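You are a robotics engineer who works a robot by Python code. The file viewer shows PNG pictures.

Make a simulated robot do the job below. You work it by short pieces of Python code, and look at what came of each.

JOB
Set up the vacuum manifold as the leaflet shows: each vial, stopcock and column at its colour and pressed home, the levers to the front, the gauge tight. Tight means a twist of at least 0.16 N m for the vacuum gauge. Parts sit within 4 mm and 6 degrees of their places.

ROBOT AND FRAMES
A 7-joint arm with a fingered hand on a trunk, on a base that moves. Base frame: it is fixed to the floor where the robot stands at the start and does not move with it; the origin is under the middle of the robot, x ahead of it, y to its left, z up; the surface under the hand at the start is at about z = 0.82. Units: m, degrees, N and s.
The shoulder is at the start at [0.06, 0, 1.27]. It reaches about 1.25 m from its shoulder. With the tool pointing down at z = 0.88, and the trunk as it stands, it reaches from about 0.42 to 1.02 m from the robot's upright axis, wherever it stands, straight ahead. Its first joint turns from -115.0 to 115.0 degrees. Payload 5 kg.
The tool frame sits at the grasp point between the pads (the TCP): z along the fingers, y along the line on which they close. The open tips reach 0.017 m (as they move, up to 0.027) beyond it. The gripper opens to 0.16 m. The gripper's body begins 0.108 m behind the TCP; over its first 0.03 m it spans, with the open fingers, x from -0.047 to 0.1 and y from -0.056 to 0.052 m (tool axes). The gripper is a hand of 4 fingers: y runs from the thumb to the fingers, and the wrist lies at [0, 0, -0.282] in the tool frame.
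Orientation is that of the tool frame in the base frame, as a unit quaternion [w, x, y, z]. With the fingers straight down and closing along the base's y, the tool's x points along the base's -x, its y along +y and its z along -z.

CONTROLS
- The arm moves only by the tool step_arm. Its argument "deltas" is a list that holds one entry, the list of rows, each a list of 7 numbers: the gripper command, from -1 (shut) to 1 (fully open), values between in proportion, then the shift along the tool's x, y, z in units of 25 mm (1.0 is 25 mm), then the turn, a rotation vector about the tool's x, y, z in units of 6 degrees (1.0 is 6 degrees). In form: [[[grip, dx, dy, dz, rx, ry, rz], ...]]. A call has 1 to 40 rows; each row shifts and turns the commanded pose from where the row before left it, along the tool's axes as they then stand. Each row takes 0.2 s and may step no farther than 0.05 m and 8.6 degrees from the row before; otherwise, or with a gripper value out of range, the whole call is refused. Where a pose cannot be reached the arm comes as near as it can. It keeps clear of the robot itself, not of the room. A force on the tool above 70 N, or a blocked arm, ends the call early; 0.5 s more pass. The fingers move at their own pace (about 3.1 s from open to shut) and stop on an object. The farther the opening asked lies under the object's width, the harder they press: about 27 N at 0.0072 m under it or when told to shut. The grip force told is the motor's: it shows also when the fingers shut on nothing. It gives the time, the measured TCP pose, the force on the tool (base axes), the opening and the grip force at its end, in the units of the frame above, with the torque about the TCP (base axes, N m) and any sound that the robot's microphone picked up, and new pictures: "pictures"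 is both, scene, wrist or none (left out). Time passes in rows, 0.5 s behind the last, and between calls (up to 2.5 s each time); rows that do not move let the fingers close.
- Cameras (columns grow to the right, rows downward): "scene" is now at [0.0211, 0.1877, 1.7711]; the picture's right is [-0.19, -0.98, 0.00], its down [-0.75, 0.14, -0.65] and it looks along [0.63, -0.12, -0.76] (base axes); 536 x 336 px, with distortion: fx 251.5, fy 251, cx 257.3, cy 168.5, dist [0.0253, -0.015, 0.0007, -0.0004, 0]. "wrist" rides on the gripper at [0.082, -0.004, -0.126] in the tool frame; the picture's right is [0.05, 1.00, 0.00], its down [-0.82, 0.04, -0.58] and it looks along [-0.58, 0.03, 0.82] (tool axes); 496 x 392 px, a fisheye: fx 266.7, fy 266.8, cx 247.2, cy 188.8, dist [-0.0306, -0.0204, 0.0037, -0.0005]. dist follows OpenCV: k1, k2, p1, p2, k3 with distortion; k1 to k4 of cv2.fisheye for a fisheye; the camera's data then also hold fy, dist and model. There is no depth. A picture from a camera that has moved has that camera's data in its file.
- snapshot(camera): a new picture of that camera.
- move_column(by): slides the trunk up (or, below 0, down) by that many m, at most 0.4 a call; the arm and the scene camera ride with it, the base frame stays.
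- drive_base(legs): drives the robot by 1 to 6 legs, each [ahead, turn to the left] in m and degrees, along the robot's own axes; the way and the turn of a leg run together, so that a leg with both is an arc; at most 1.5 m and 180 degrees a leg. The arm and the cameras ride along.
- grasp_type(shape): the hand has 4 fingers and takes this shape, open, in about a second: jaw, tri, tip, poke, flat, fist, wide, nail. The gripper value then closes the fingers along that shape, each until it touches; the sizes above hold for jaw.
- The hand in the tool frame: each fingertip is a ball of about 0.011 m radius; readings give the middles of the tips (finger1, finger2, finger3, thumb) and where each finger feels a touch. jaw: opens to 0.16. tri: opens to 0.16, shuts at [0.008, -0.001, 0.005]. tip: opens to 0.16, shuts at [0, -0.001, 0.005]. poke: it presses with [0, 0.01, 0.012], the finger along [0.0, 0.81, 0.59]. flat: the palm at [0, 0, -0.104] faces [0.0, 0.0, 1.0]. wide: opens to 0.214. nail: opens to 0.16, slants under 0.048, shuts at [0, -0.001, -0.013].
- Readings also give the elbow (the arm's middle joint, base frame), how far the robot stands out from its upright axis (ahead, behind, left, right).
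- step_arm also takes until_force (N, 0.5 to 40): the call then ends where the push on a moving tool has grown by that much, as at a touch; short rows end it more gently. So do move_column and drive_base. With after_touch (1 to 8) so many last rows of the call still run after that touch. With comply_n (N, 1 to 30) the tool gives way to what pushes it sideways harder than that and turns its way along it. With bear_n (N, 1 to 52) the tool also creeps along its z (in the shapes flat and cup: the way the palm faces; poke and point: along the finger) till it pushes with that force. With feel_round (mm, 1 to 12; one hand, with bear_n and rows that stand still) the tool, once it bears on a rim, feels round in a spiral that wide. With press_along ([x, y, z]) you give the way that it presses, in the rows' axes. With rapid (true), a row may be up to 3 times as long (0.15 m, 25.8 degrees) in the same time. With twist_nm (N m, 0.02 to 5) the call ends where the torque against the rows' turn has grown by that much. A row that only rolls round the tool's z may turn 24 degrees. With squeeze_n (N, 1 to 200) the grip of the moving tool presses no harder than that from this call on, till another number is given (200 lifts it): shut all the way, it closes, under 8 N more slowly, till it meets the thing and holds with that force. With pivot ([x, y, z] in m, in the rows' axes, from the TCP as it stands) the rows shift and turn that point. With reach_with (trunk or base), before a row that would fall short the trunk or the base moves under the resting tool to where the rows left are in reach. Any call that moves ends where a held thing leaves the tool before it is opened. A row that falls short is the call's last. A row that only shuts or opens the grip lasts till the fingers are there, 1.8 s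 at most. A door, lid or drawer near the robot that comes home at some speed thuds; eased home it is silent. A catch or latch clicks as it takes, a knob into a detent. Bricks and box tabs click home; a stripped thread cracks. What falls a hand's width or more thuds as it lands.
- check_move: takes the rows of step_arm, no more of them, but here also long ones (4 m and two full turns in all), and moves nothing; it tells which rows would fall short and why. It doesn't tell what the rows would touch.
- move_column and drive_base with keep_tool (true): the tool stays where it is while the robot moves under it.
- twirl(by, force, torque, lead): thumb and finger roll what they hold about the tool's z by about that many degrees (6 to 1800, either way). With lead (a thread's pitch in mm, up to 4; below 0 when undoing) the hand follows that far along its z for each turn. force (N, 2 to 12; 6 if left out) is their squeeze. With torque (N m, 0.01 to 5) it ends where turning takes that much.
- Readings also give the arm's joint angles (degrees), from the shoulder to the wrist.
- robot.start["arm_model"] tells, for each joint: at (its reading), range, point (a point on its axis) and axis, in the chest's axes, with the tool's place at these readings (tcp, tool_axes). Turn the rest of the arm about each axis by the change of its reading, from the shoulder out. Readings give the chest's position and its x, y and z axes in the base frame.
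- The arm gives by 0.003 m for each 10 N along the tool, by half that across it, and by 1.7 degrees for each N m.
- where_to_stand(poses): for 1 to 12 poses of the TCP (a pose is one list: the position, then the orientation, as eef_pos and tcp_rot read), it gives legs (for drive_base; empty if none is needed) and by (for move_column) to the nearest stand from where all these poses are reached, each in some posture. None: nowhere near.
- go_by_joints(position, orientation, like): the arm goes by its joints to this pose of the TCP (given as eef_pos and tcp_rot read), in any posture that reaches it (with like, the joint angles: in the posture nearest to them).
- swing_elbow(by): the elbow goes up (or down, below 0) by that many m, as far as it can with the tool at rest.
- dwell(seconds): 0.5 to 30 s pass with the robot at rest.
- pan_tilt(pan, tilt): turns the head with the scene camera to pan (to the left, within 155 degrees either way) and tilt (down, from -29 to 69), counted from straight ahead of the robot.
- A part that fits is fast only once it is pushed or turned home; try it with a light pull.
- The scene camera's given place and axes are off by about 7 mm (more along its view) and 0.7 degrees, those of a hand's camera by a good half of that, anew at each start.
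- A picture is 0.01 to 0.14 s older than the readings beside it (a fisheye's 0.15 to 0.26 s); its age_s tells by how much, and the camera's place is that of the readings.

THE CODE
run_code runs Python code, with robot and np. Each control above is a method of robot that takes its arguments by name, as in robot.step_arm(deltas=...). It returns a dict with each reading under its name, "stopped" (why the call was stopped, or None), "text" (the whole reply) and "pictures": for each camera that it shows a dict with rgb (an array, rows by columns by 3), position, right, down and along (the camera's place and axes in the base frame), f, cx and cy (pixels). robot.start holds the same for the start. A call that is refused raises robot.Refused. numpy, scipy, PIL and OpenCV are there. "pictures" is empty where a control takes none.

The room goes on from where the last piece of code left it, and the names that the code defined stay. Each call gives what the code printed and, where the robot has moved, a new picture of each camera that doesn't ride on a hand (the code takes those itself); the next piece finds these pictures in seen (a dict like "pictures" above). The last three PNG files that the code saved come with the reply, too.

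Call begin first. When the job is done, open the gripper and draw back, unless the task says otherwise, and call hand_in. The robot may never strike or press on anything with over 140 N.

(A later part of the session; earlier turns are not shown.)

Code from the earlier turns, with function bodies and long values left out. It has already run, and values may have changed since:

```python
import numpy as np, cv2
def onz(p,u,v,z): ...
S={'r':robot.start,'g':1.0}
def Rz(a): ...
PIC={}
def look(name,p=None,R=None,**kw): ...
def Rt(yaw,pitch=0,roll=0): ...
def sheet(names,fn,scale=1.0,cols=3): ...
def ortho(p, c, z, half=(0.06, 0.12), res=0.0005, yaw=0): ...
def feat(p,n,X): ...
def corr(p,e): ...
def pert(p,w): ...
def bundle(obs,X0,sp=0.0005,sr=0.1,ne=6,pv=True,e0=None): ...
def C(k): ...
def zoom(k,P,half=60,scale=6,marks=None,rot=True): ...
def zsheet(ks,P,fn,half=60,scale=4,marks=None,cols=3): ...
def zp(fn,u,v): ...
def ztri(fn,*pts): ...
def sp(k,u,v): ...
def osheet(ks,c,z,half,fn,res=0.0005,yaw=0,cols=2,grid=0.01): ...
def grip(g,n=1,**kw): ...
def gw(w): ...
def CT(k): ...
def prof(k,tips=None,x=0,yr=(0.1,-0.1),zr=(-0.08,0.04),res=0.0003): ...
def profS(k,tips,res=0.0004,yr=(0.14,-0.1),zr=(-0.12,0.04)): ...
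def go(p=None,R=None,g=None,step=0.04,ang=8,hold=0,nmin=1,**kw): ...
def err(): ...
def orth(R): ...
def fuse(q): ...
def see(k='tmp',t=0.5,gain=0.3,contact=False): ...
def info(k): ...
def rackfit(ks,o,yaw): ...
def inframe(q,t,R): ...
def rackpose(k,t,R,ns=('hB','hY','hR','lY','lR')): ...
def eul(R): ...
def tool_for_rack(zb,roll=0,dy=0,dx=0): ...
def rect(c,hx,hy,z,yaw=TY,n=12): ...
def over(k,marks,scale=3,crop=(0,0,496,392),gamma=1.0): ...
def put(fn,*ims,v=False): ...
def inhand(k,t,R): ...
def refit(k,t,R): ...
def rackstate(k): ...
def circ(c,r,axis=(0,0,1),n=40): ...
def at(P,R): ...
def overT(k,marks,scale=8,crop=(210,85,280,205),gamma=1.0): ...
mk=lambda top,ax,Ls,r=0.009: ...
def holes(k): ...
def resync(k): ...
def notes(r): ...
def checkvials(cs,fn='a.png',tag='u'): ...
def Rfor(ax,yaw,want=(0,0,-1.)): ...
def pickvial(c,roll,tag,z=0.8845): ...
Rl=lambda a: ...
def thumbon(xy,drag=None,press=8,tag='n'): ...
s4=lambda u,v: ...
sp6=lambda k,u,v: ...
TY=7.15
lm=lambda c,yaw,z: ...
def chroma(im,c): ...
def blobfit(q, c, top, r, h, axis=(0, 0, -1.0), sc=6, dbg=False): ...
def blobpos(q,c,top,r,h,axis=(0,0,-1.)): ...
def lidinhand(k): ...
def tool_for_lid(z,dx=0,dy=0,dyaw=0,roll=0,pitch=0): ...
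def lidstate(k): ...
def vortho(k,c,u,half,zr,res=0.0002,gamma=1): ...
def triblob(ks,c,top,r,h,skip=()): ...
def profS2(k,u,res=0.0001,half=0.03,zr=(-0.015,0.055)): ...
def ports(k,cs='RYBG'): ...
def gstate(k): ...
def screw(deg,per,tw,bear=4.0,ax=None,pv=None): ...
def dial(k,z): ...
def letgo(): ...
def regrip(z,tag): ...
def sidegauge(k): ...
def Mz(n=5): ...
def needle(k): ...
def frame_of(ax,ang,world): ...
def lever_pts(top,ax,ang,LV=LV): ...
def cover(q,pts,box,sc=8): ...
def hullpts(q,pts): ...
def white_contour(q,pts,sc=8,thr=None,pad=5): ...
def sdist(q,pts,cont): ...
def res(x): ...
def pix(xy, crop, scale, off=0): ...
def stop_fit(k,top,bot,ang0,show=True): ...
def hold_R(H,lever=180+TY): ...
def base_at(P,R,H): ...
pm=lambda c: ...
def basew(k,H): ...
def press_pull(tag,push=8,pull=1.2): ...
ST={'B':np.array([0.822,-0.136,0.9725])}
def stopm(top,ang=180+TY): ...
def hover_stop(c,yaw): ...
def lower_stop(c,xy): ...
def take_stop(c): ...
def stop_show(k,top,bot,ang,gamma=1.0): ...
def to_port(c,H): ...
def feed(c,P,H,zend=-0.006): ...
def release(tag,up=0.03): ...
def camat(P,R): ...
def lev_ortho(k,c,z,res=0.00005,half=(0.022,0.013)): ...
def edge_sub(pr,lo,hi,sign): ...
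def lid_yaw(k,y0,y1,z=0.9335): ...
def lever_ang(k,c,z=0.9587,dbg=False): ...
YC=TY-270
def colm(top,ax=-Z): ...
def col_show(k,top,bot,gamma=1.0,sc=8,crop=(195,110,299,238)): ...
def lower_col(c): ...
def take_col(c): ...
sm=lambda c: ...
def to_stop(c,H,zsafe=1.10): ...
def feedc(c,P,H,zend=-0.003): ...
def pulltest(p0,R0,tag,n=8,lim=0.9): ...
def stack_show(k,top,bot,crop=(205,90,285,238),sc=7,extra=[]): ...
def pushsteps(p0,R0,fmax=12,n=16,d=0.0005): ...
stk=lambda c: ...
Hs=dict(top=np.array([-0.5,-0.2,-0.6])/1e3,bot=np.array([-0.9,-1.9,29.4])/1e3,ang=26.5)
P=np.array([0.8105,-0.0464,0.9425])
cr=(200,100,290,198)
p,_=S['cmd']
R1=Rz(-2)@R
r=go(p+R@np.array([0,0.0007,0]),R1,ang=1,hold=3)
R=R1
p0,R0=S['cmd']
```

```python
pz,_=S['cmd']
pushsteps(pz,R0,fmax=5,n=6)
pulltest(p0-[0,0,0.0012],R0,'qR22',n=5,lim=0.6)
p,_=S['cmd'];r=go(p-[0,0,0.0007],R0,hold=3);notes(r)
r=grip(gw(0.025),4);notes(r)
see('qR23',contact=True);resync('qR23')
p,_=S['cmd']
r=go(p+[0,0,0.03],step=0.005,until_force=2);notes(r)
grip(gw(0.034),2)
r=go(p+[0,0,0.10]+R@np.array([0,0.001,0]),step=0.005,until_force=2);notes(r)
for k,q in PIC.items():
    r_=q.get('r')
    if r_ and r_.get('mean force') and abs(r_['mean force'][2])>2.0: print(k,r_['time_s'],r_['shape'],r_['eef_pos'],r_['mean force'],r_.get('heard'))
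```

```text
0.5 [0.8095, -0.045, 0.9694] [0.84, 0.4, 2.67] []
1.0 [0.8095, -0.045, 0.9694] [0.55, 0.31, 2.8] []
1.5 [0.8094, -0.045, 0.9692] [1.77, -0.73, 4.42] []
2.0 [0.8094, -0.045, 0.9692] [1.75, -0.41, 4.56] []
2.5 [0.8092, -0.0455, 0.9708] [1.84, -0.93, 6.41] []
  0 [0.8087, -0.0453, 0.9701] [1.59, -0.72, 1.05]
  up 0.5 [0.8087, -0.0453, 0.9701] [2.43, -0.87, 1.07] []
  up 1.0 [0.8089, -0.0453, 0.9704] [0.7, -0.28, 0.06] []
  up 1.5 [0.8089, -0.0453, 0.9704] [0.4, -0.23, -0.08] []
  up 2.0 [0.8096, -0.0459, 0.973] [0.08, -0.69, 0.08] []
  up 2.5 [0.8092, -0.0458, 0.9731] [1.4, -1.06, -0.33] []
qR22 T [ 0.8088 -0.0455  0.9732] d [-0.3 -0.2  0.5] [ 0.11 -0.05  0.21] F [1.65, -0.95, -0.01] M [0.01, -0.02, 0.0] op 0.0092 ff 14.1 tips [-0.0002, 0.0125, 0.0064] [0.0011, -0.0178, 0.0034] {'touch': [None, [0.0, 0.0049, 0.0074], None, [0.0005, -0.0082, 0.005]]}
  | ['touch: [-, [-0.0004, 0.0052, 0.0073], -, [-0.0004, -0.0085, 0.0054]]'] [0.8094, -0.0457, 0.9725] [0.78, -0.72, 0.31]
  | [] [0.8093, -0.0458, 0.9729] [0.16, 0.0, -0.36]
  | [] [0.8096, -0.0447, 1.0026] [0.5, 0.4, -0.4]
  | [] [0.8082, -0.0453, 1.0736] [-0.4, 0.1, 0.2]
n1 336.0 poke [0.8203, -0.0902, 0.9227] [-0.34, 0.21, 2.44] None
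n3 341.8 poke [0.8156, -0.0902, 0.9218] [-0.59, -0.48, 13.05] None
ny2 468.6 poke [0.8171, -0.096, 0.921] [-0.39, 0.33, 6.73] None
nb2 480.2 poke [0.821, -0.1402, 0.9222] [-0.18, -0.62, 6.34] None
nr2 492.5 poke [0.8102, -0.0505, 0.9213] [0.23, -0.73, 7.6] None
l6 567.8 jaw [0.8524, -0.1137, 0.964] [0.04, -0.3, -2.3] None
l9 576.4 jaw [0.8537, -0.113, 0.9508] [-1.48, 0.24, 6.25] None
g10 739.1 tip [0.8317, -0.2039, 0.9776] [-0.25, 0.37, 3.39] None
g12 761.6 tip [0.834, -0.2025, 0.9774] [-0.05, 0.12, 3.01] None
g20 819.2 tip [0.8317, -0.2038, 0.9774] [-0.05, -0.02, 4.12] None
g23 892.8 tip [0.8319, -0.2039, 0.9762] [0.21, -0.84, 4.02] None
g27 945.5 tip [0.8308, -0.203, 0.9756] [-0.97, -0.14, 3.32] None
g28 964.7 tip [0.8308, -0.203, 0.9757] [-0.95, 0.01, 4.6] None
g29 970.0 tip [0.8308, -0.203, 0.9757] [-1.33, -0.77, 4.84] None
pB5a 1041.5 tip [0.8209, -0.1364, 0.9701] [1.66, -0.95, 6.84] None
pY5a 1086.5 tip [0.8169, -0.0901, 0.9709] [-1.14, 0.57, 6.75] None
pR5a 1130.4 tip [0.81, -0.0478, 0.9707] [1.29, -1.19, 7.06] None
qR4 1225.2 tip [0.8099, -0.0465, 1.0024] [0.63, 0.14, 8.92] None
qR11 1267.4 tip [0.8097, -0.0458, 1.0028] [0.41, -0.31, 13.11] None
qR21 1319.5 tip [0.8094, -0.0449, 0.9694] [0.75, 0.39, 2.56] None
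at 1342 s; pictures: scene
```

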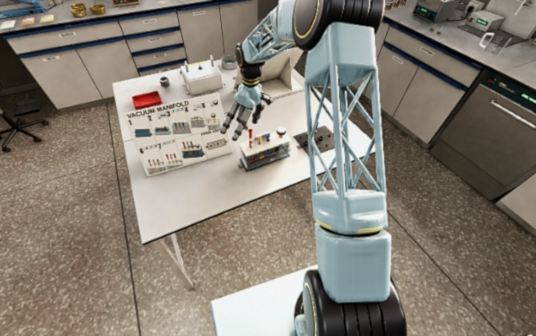

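```python
HEARD=[]
def upd(r):
    if 'eef_pos' in r: S['r']=r
    h=[l for l in r.get('text','').split('\n') if 'heard' in l]
    if h: HEARD.append((r.get('time_s'),h));print('   !!!',r.get('time_s'),h)
    return r
for k in ['qR20','qR21','qR22','qR23']: print(k,[l for l in PIC[k]['r']['text'].split('\n') if 'heard' in l],PIC[k]['T'][0])
put('a.png',over('qR21',[],7,cr),over('qR22',[],7,cr),over('qR23',[],7,cr))
put('b.png',over('qR21',[],2),over('qR22',[],2))
```

```text
qR20 [] [ 0.809  -0.0457  0.972 ]
qR21 [] [ 0.8097 -0.0446  0.9699]
qR22 [] [ 0.8088 -0.0455  0.9732]
qR23 [] [ 0.8089 -0.0455  0.973 ]
at 1342 s; pictures: a.png, b.png
```

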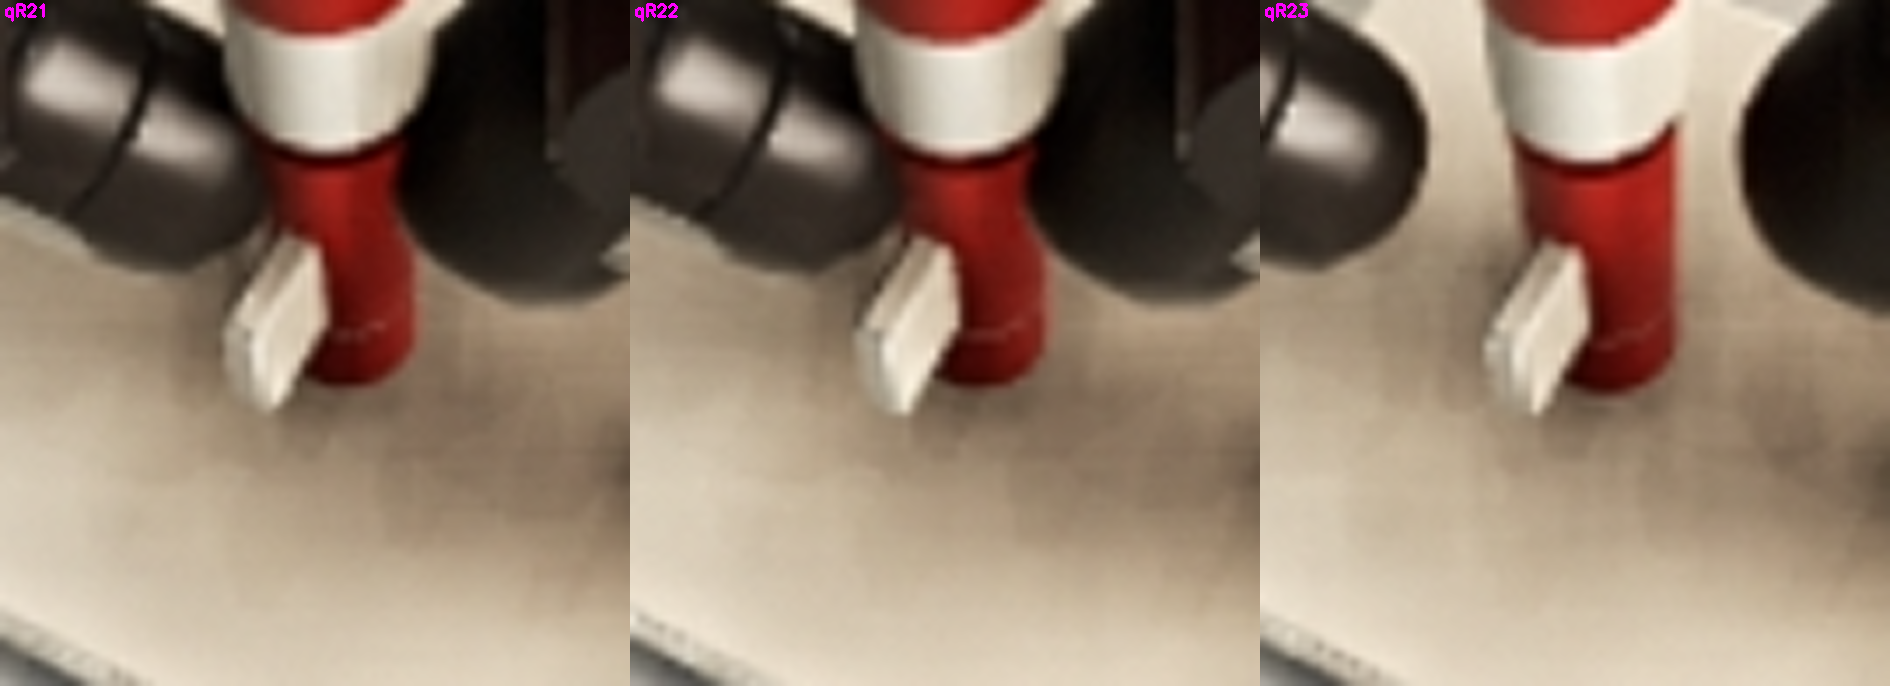

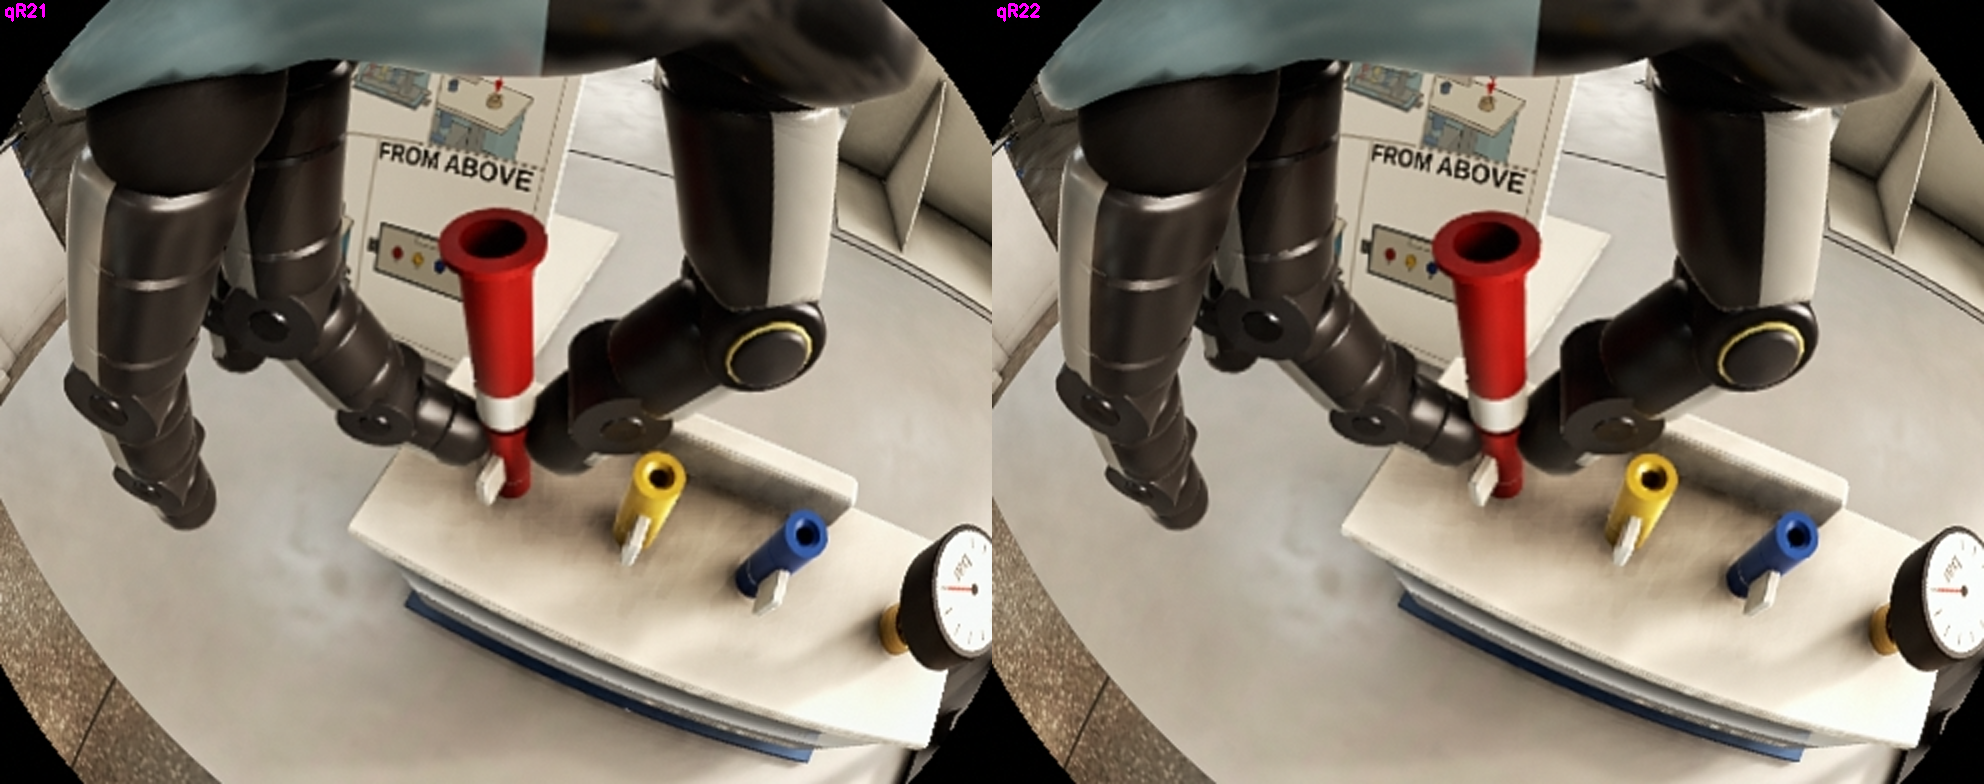

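```python
for k,q in PIC.items():
    r_=q.get('r')
    if r_ and 200<r_['time_s']<560: print(k,r_['time_s'],r_['shape'],r_['eef_pos'],r_.get('mean force'),r_['opening'],[l for l in r_['text'].split('\n') if 'heard' in l])
import linecache
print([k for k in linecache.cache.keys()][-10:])
```

```text
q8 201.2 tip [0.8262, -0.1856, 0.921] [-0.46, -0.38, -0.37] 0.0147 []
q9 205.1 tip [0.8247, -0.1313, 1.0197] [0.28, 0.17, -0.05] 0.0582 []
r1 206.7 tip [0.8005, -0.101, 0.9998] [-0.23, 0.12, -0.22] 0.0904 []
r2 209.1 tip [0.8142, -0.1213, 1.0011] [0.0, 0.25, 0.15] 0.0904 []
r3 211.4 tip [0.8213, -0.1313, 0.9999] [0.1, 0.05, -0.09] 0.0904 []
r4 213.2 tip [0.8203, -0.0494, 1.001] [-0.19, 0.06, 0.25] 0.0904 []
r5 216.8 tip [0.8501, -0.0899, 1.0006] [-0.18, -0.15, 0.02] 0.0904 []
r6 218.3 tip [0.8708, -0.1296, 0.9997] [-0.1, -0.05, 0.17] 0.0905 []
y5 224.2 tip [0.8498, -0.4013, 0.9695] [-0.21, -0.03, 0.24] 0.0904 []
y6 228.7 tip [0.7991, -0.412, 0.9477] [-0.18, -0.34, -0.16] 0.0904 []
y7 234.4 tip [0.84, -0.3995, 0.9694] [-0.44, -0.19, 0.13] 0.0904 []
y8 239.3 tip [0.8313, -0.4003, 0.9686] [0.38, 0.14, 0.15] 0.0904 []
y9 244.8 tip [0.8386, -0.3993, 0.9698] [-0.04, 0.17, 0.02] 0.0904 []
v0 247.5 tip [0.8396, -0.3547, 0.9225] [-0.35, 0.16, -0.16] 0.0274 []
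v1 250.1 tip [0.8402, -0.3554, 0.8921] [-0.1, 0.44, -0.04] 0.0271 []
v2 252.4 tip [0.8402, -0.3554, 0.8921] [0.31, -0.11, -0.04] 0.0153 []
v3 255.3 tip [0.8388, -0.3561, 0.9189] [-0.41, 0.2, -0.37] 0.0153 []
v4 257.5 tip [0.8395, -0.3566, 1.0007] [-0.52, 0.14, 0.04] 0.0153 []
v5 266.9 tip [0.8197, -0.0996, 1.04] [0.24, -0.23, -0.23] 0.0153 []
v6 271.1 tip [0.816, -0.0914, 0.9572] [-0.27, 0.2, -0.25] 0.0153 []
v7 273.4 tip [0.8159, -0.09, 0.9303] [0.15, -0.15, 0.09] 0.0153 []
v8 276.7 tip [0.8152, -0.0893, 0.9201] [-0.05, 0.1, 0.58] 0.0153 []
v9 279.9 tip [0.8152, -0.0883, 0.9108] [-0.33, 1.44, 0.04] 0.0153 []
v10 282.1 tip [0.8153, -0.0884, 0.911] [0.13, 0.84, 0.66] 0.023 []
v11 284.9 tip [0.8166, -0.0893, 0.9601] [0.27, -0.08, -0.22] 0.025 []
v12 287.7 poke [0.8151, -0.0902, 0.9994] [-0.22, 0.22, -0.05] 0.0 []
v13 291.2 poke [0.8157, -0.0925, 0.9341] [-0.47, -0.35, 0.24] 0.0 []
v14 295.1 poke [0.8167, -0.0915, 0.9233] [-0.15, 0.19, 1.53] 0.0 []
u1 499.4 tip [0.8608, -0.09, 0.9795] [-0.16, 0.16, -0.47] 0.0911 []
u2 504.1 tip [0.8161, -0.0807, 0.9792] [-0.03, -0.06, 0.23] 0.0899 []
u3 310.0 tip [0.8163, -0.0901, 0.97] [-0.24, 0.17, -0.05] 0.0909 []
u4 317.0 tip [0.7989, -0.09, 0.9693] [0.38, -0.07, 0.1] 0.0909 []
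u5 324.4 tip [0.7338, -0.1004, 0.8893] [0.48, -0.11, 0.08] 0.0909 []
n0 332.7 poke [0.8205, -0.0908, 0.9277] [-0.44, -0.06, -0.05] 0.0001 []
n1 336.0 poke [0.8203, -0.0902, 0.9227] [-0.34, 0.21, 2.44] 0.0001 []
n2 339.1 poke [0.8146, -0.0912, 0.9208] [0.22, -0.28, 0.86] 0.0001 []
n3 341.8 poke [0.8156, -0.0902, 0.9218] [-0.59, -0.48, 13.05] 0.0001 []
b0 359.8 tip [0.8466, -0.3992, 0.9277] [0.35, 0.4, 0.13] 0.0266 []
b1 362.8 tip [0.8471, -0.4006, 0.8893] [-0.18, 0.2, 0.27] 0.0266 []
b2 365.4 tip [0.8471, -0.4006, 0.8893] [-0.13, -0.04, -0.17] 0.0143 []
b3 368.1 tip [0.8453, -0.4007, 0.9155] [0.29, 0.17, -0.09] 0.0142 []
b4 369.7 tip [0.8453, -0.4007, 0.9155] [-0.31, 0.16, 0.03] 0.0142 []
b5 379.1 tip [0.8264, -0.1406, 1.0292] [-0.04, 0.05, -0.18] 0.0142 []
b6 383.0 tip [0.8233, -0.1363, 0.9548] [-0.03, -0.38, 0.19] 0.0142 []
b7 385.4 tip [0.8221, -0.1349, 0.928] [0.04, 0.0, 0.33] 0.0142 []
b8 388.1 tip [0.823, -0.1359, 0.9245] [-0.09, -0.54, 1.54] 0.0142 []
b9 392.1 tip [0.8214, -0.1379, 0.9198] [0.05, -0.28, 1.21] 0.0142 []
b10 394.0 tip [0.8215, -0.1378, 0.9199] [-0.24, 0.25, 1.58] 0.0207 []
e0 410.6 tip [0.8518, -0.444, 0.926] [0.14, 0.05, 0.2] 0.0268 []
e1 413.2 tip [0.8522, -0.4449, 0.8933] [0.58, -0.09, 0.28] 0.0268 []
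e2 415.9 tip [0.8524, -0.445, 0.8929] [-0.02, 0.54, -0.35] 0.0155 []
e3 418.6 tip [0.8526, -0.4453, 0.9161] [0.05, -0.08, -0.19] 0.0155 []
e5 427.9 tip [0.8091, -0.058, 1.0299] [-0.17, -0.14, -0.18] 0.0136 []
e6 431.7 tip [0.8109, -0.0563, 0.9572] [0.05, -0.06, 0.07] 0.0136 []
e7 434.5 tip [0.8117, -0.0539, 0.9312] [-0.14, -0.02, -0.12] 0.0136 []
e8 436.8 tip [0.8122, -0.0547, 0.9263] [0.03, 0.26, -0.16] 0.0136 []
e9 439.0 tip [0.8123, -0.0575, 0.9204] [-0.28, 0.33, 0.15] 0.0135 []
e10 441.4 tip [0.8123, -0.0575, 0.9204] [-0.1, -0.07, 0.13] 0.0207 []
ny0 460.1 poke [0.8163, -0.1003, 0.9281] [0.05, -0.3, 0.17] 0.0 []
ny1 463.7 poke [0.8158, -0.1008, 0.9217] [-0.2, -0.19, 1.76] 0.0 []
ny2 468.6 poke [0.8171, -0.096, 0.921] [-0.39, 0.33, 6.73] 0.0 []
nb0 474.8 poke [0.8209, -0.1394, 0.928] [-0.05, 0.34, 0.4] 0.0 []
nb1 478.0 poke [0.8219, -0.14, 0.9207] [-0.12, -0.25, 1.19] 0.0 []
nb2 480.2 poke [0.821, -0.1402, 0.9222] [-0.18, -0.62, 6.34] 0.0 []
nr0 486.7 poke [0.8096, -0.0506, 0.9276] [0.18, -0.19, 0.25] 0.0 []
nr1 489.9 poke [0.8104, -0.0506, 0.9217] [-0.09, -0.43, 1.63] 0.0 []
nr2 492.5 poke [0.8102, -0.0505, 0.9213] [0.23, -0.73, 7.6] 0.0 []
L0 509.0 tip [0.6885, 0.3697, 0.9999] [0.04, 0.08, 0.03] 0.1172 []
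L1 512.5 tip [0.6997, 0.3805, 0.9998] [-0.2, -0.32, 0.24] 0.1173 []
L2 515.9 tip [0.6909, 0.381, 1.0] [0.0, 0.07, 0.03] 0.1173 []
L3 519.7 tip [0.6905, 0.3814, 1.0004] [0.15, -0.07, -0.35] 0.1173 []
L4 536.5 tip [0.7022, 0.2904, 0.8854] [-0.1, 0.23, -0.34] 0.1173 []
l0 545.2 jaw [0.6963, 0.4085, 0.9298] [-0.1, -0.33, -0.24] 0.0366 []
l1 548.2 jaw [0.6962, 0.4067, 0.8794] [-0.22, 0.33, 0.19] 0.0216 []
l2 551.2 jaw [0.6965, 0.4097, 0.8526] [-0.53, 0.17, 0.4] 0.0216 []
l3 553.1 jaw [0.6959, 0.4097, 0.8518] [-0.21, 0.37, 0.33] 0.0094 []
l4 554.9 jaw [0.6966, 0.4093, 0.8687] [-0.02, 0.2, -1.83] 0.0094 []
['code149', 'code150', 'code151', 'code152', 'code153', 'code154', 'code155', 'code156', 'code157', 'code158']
at 1342 s; pictures: none, as the robot has not moved
```

```python
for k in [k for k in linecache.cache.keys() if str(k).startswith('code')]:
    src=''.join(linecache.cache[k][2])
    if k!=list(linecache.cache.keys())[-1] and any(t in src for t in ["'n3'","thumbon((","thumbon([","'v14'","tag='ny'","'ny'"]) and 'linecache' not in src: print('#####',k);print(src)
ks=['n0','n1','n2','n3','ny0','ny1','ny2','nb0','nb2','nr0','nr1','nr2']
ims=[over(k,[],2,(130,20,370,220)) for k in ks]
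put('a.png',*[np.hstack(ims[i:i+4]) for i in range(0,12,4)],v=True)
```

```text
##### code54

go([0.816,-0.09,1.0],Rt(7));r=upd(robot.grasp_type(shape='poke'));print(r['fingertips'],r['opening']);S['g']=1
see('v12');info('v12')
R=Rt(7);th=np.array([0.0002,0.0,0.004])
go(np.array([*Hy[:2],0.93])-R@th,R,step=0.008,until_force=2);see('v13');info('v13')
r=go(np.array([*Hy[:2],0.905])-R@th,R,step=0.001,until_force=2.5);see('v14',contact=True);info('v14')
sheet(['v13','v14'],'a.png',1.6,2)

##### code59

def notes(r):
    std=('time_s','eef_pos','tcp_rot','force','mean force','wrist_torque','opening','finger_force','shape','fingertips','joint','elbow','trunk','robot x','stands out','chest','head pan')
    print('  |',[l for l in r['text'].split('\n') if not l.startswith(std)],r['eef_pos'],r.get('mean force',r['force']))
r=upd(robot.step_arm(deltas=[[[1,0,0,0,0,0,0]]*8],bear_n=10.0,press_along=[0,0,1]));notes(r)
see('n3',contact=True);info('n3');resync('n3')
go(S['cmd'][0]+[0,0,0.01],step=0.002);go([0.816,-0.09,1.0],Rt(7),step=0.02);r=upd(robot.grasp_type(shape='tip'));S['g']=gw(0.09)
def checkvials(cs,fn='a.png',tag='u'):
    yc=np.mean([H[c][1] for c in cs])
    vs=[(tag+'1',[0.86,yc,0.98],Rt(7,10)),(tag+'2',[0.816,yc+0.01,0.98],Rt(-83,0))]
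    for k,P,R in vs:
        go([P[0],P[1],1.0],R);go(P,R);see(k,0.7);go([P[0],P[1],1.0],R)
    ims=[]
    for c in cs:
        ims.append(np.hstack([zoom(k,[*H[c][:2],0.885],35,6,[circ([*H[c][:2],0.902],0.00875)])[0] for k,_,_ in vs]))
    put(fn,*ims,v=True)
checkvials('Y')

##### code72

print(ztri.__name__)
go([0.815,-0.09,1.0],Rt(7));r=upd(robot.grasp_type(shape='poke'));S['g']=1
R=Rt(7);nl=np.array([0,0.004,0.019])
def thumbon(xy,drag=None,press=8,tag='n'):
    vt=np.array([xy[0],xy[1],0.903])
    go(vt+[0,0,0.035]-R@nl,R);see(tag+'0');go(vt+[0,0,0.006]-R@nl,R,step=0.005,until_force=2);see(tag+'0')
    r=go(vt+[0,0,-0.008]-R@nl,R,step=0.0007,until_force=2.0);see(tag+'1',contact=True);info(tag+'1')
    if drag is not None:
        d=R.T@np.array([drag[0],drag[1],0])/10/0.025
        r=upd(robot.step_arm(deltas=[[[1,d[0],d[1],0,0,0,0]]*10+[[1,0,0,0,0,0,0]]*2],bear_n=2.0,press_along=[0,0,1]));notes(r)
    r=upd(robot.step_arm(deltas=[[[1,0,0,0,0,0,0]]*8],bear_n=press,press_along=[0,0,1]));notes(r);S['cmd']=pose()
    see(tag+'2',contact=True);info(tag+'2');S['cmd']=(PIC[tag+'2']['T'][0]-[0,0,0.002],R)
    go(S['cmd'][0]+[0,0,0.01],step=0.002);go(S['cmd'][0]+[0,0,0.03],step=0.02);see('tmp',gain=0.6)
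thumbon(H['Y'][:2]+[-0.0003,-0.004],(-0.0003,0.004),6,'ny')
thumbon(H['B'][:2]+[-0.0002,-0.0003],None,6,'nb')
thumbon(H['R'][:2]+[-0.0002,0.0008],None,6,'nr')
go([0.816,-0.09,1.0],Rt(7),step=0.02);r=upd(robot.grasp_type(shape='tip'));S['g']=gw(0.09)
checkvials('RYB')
at 1342 s; pictures: a.png
```

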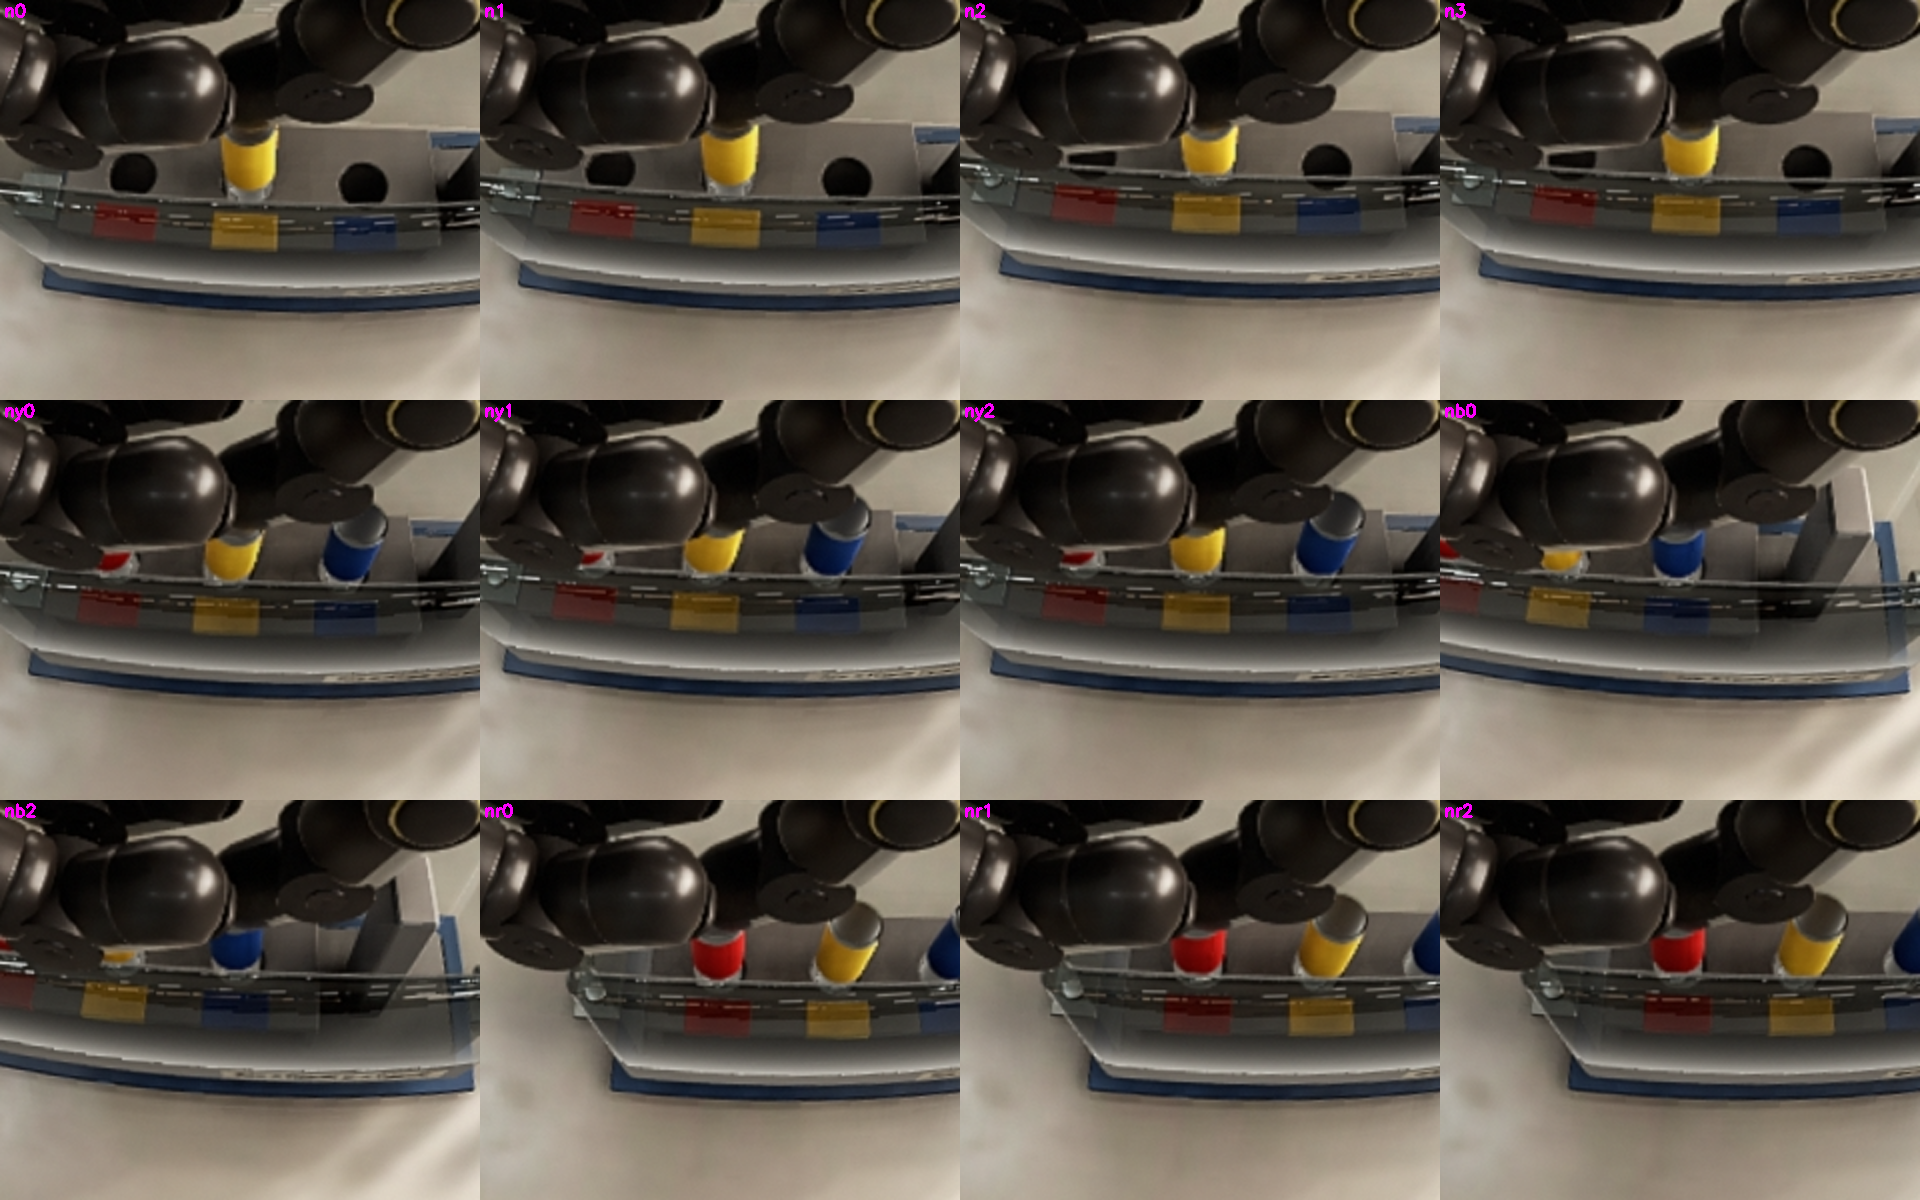

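```python
p,_=S['cmd']
go([p[0],p[1],1.11],step=0.02)
go([0.76,-0.12,1.11],Rt(TY+27),step=0.03)
go([0.76,-0.14,1.11],Rt(YC+200),ang=8);go([0.78,-0.2,1.11],Rt(YC+100),ang=8)
R=Rt(YC)
go([0.88,-0.38,1.08],R,ang=8,step=0.03)
print(S['r']['joint angles'])
lower_col('Y')
```

```text
[8.4, 67.2, -45.6, 48.9, 42.6, 77.2, 130.9]
  | [] [0.8991, -0.3937, 0.8651] [-0.5, 0.1, 0.5]
cY3 T [ 0.899  -0.3936  0.8661] d [-0.7 -0.5 -0.9] [ 0.11 -0.17 -0.27] F [-0.13, 0.12, -0.26] M [0.01, -0.02, 0.01] op 0.0309 ff 0.1 tips [-0.0003, 0.0266, 0.0063] [0.0007, -0.0277, 0.0037] {}
at 1360 s; pictures: scene, a.png
```

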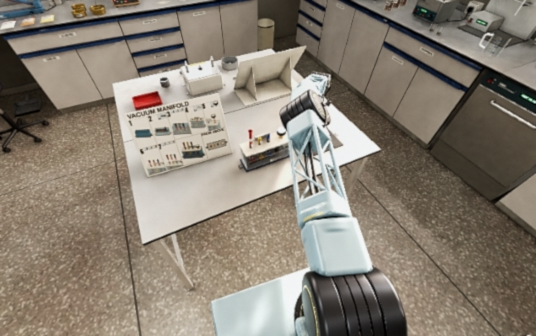

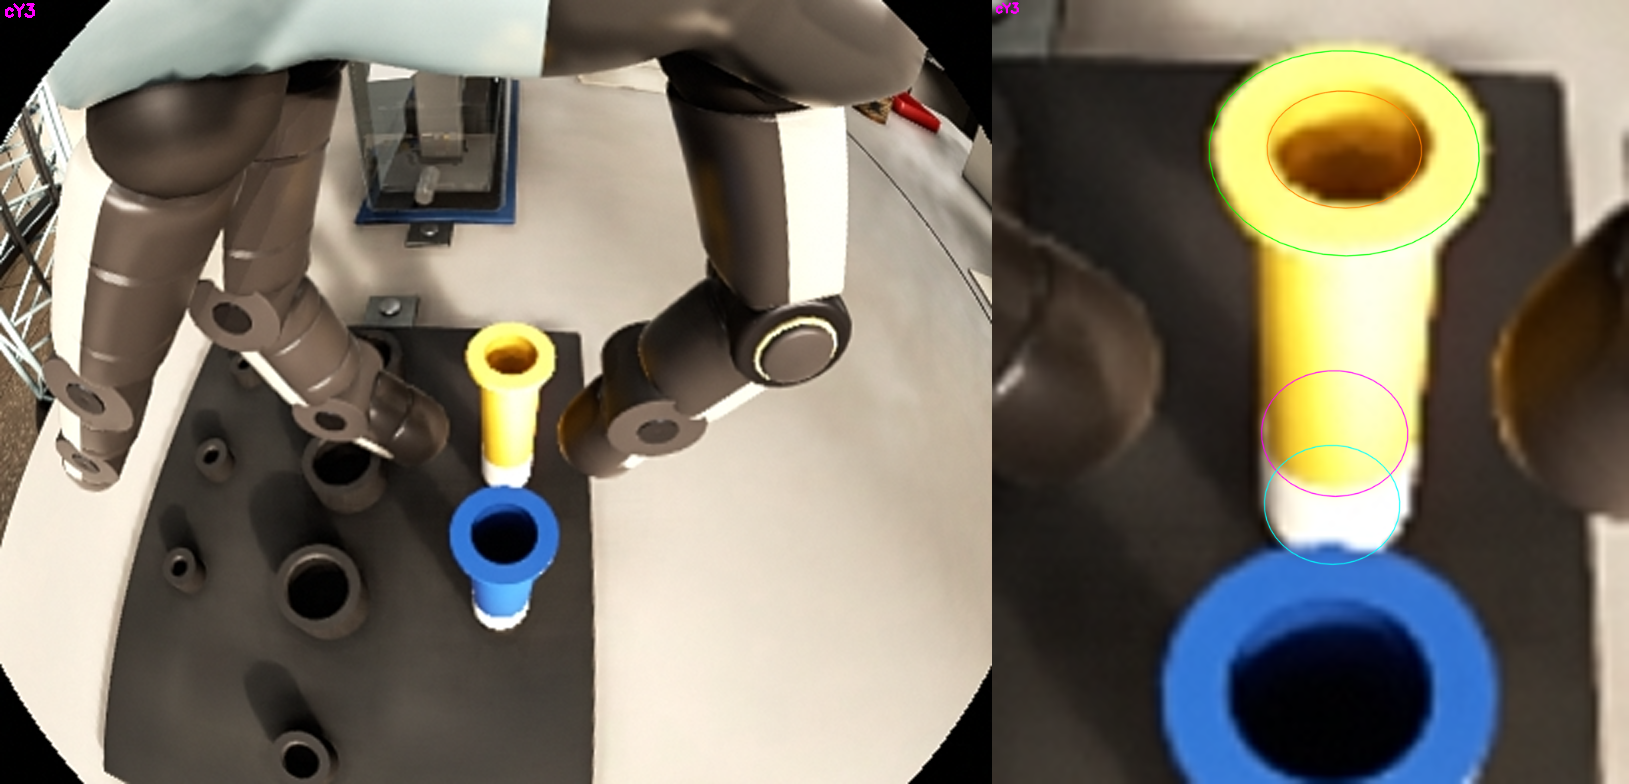

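```python
def take_col(c,sq=9):
    r=grip(-1,1,squeeze_n=6)
    r=grip(-1,5,squeeze_n=6);notes(r)
    r=grip(-1,4,squeeze_n=sq);notes(r)
    see('c'+c+'5',contact=True);info('c'+c+'5')
    p,_=S['cmd']
    r=go(p+[0,0,0.014],R,step=0.003,until_force=4);notes(r)
    if r['stopped']: return
    r=go(p+[0,0,0.07],R,step=0.01);notes(r)
    see('c'+c+'7');info('c'+c+'7')
take_col('Y')
put('a.png',*[col_show(k,[-1.0,3.0,-28.4],[-1.2,-1.3,29.6],crop=(205,90,285,238),sc=7) for k in ['cR7','cY5','cY7']])
```

```text
| ['touch: [-, [0.0002, 0.0085, 0.0052], -, [0.0002, -0.0074, 0.0049]]'] [0.8992, -0.3939, 0.8647] [0.04, 0.08, 0.07]
  | ['touch: [-, [-0.0008, 0.0083, 0.0057], -, [0.0001, -0.0053, 0.0055]]'] [0.8992, -0.3938, 0.8647] [0.03, -0.05, 0.3]
cY5 T [ 0.8988 -0.3939  0.8654] d [-0.5 -0.4 -1. ] [ 0.08 -0.11 -0.19] F [0.2, -0.13, -0.24] M [0.01, 0.03, -0.01] op 0.01 ff 8.8 tips [0.0003, 0.0161, 0.0056] [-0.0004, -0.0175, 0.0039] {'touch': [None, [0.0001, 0.0079, 0.006], None, [-0.0005, -0.0066, 0.0054]]}
  | ['touch: [-, [0.0008, 0.0079, 0.0061], -, [-0.0001, -0.0055, 0.0048]]'] [0.8989, -0.3937, 0.8793] [0.1, -0.1, -0.4]
  | ['touch: [-, [0.0005, 0.0078, 0.0055], -, [-0.0007, -0.0057, 0.0042]]'] [0.8994, -0.3941, 0.9351] [0.5, -1.2, -0.1]
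cY7 T [ 0.8992 -0.394   0.9358] d [-0.1 -0.8 -0.9] [-0.27  0.2  -0.13] F [-0.43, -0.03, -0.25] M [0.0, -0.04, -0.05] op 0.0099 ff 9.1 tips [0.0003, 0.0161, 0.0056] [-0.0004, -0.0175, 0.0039] {'touch': [None, [-0.0002, 0.0079, 0.0059], None, [0.0008, -0.0057, 0.0042]]}
at 1368 s; pictures: scene, a.png
```

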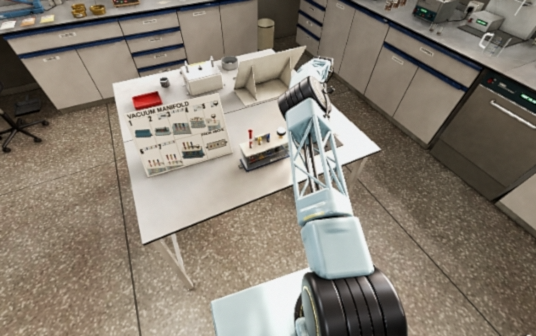

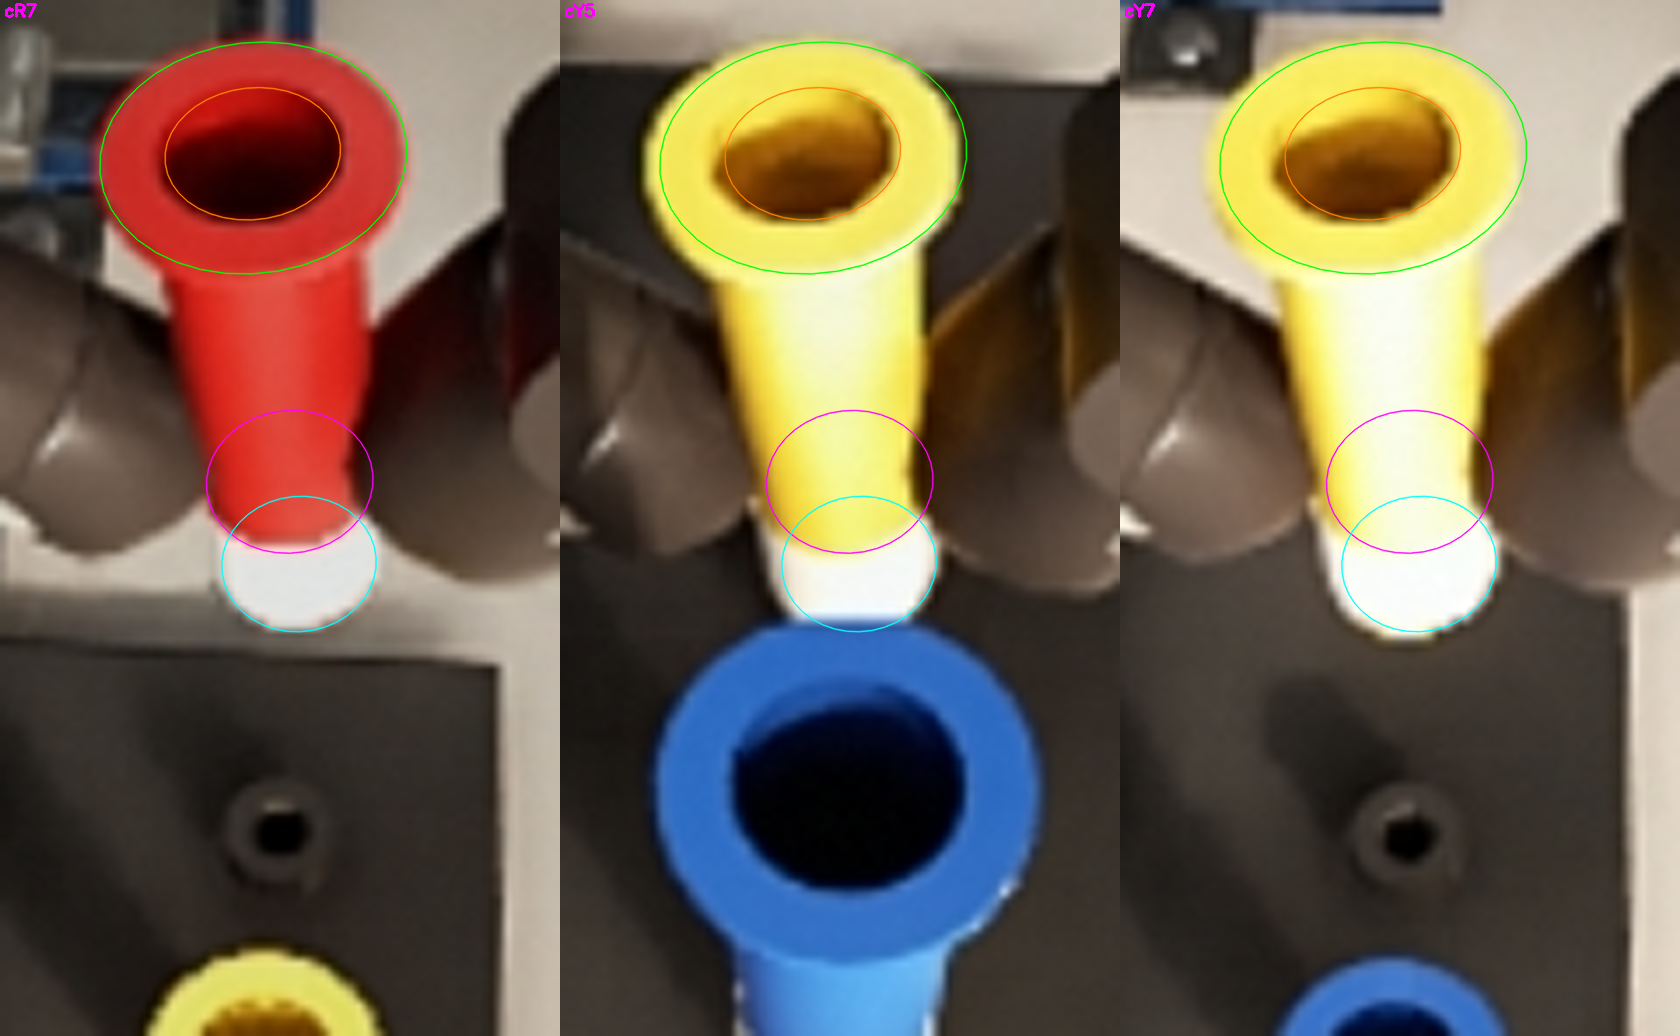

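```python
H=dict(top=np.array([-1.0,3.7,-28.6])/1e3,bot=np.array([-0.9,-0.6,29.4])/1e3)
ST['Y']=np.array([0.8155,-0.0900,0.9725])
R=to_stop('Y',H,zsafe=1.11)
```

```text
[-82.8536   0.0985 175.76  ]
qY1 T [ 0.8172 -0.0899  1.0395] d [-0.   0.8  0.1] [-0.02 -0.07  0.02] F [-0.01, -0.21, -0.55] M [0.02, -0.02, -0.01] op 0.0099 ff 8.8 tips [0.0003, 0.0161, 0.0056] [-0.0004, -0.0175, 0.0039] {'touch': [None, [0.0002, 0.0082, 0.0051], None, [-0.0003, -0.0071, 0.0057]]}
[-21.3, 57.2, -47.5, 81.6, 42.0, 64.3, 139.2]
at 1375 s; pictures: scene, a.png
```

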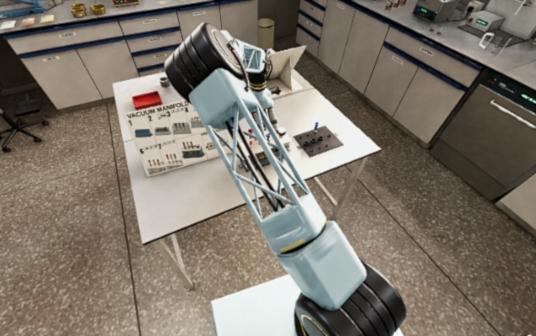

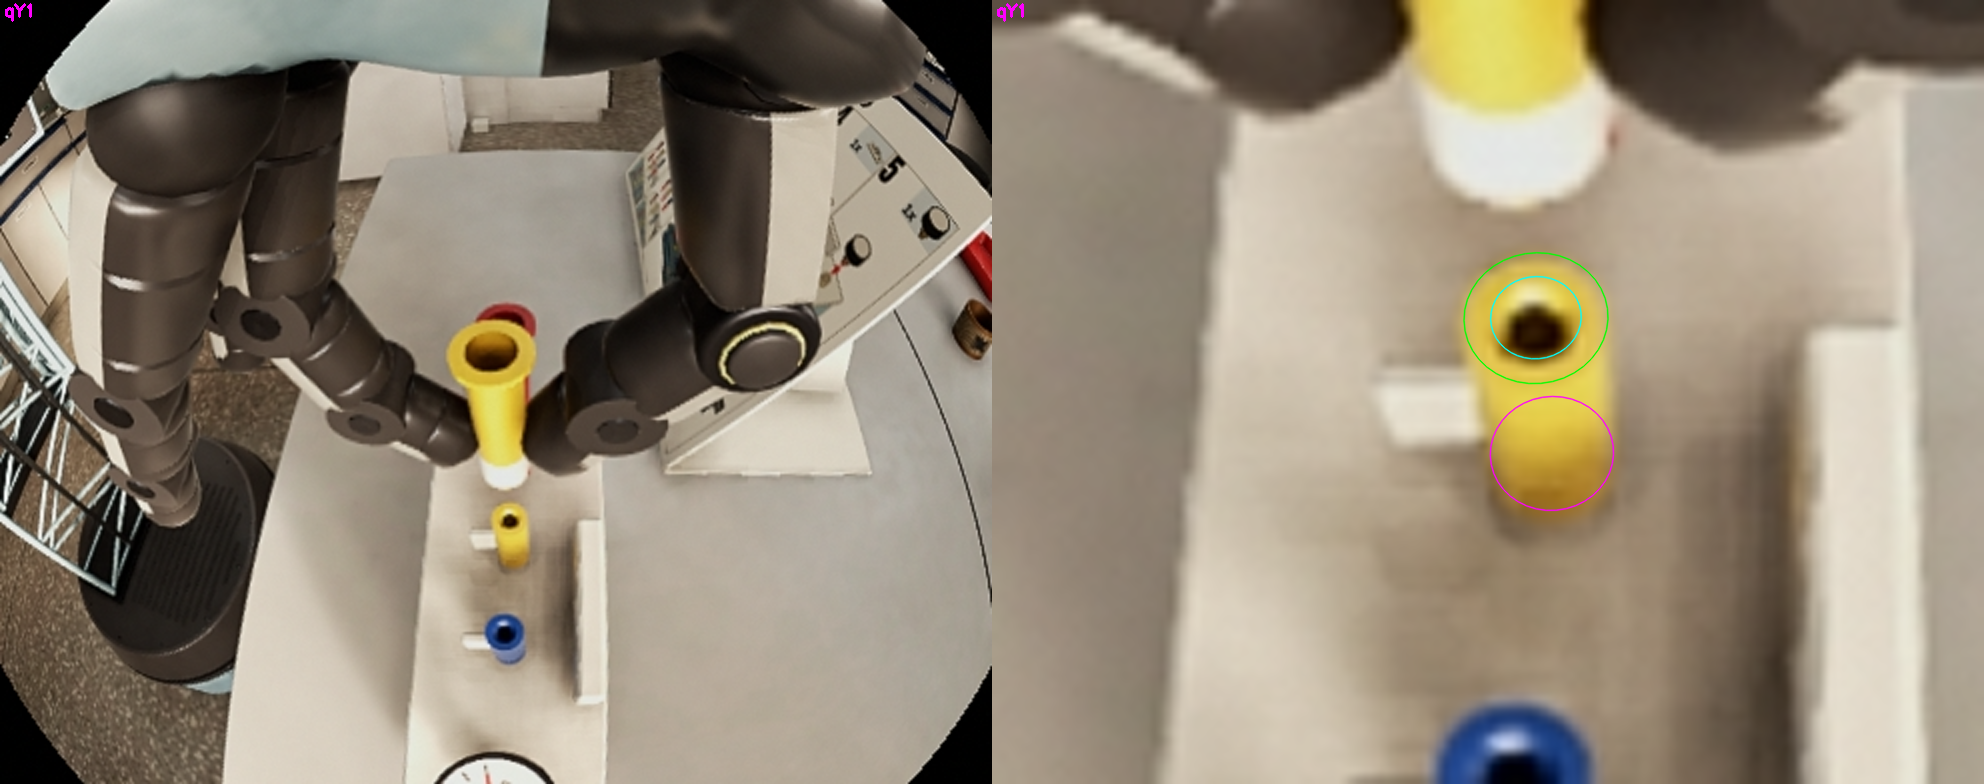

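```python
P=onz(C('qY1'),*pix((1534,321),(185,75,309,173),8,992),0.9725);print(P,ST['Y'])
ST['Y']=np.array(P)
go(base_at(ST['Y']+[0,0,0.017],R,H),R,step=0.008,hold=1)
k='qY2';see(k);see(k);info(k);print('base',(basew(k,H)-ST['Y'])*1000)
r=go(base_at(ST['Y']+[0,0,0.0045],R,H),R,step=0.0007,until_force=1.5);notes(r)
k='qY3';see(k,contact=True);info(k);print('base',(basew(k,H)-ST['Y'])*1000)
put('a.png',over('qY2',sm('Y'),7,(205,90,285,238)),over('qY3',sm('Y'),7,(205,90,285,238)),col_show('qY3',H['top']*1e3,H['bot']*1e3,crop=(205,90,285,238),sc=7))
```

```text
[ 0.8154 -0.0905  0.9725] [ 0.8155 -0.09    0.9725]
qY2 T [ 0.8167 -0.0913  1.0203] d [-0.4 -0.1  1.4] [ 0.03 -0.05 -0.08] F [0.01, 0.16, -0.07] M [-0.01, 0.01, -0.04] op 0.0099 ff 9.4 tips [0.0003, 0.0161, 0.0056] [-0.0004, -0.0175, 0.0039] {'touch': [None, [0.0003, 0.0084, 0.0057], None, [0.0001, -0.0074, 0.0041]]}
base [-0.3681 -0.1014 18.4561]
STOPPED: stopped in row 17: the force on the tool changed by as much as was asked; the commanded pose now lies on the row's line, as far along as the tool got
  | ['touch: [-, [-0.0004, 0.0074, 0.0069], -, [-0.0009, -0.0061, 0.0048]]', "stopped in row 17: the force on the tool changed by as much as was asked; the commanded pose now lies on the row's line, as far along as the tool got"] [0.817, -0.0903, 1.0085] [0.2, 0.3, -0.4]
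qY3 T [ 0.8174 -0.0899  1.0087] d [0.4 0.4 0.2] [-0.02 -0.17 -0.09] F [-0.78, 0.02, -0.14] M [-0.01, 0.04, -0.02] op 0.0097 ff 9.1 tips [0.0003, 0.0161, 0.0056] [-0.0004, -0.0175, 0.0039] {'touch': [None, [0.0007, 0.0085, 0.0058], None, [0.0007, -0.0072, 0.0054]]}
base [0.4294 1.2714 6.83  ]
at 1382 s; pictures: scene, a.png
```

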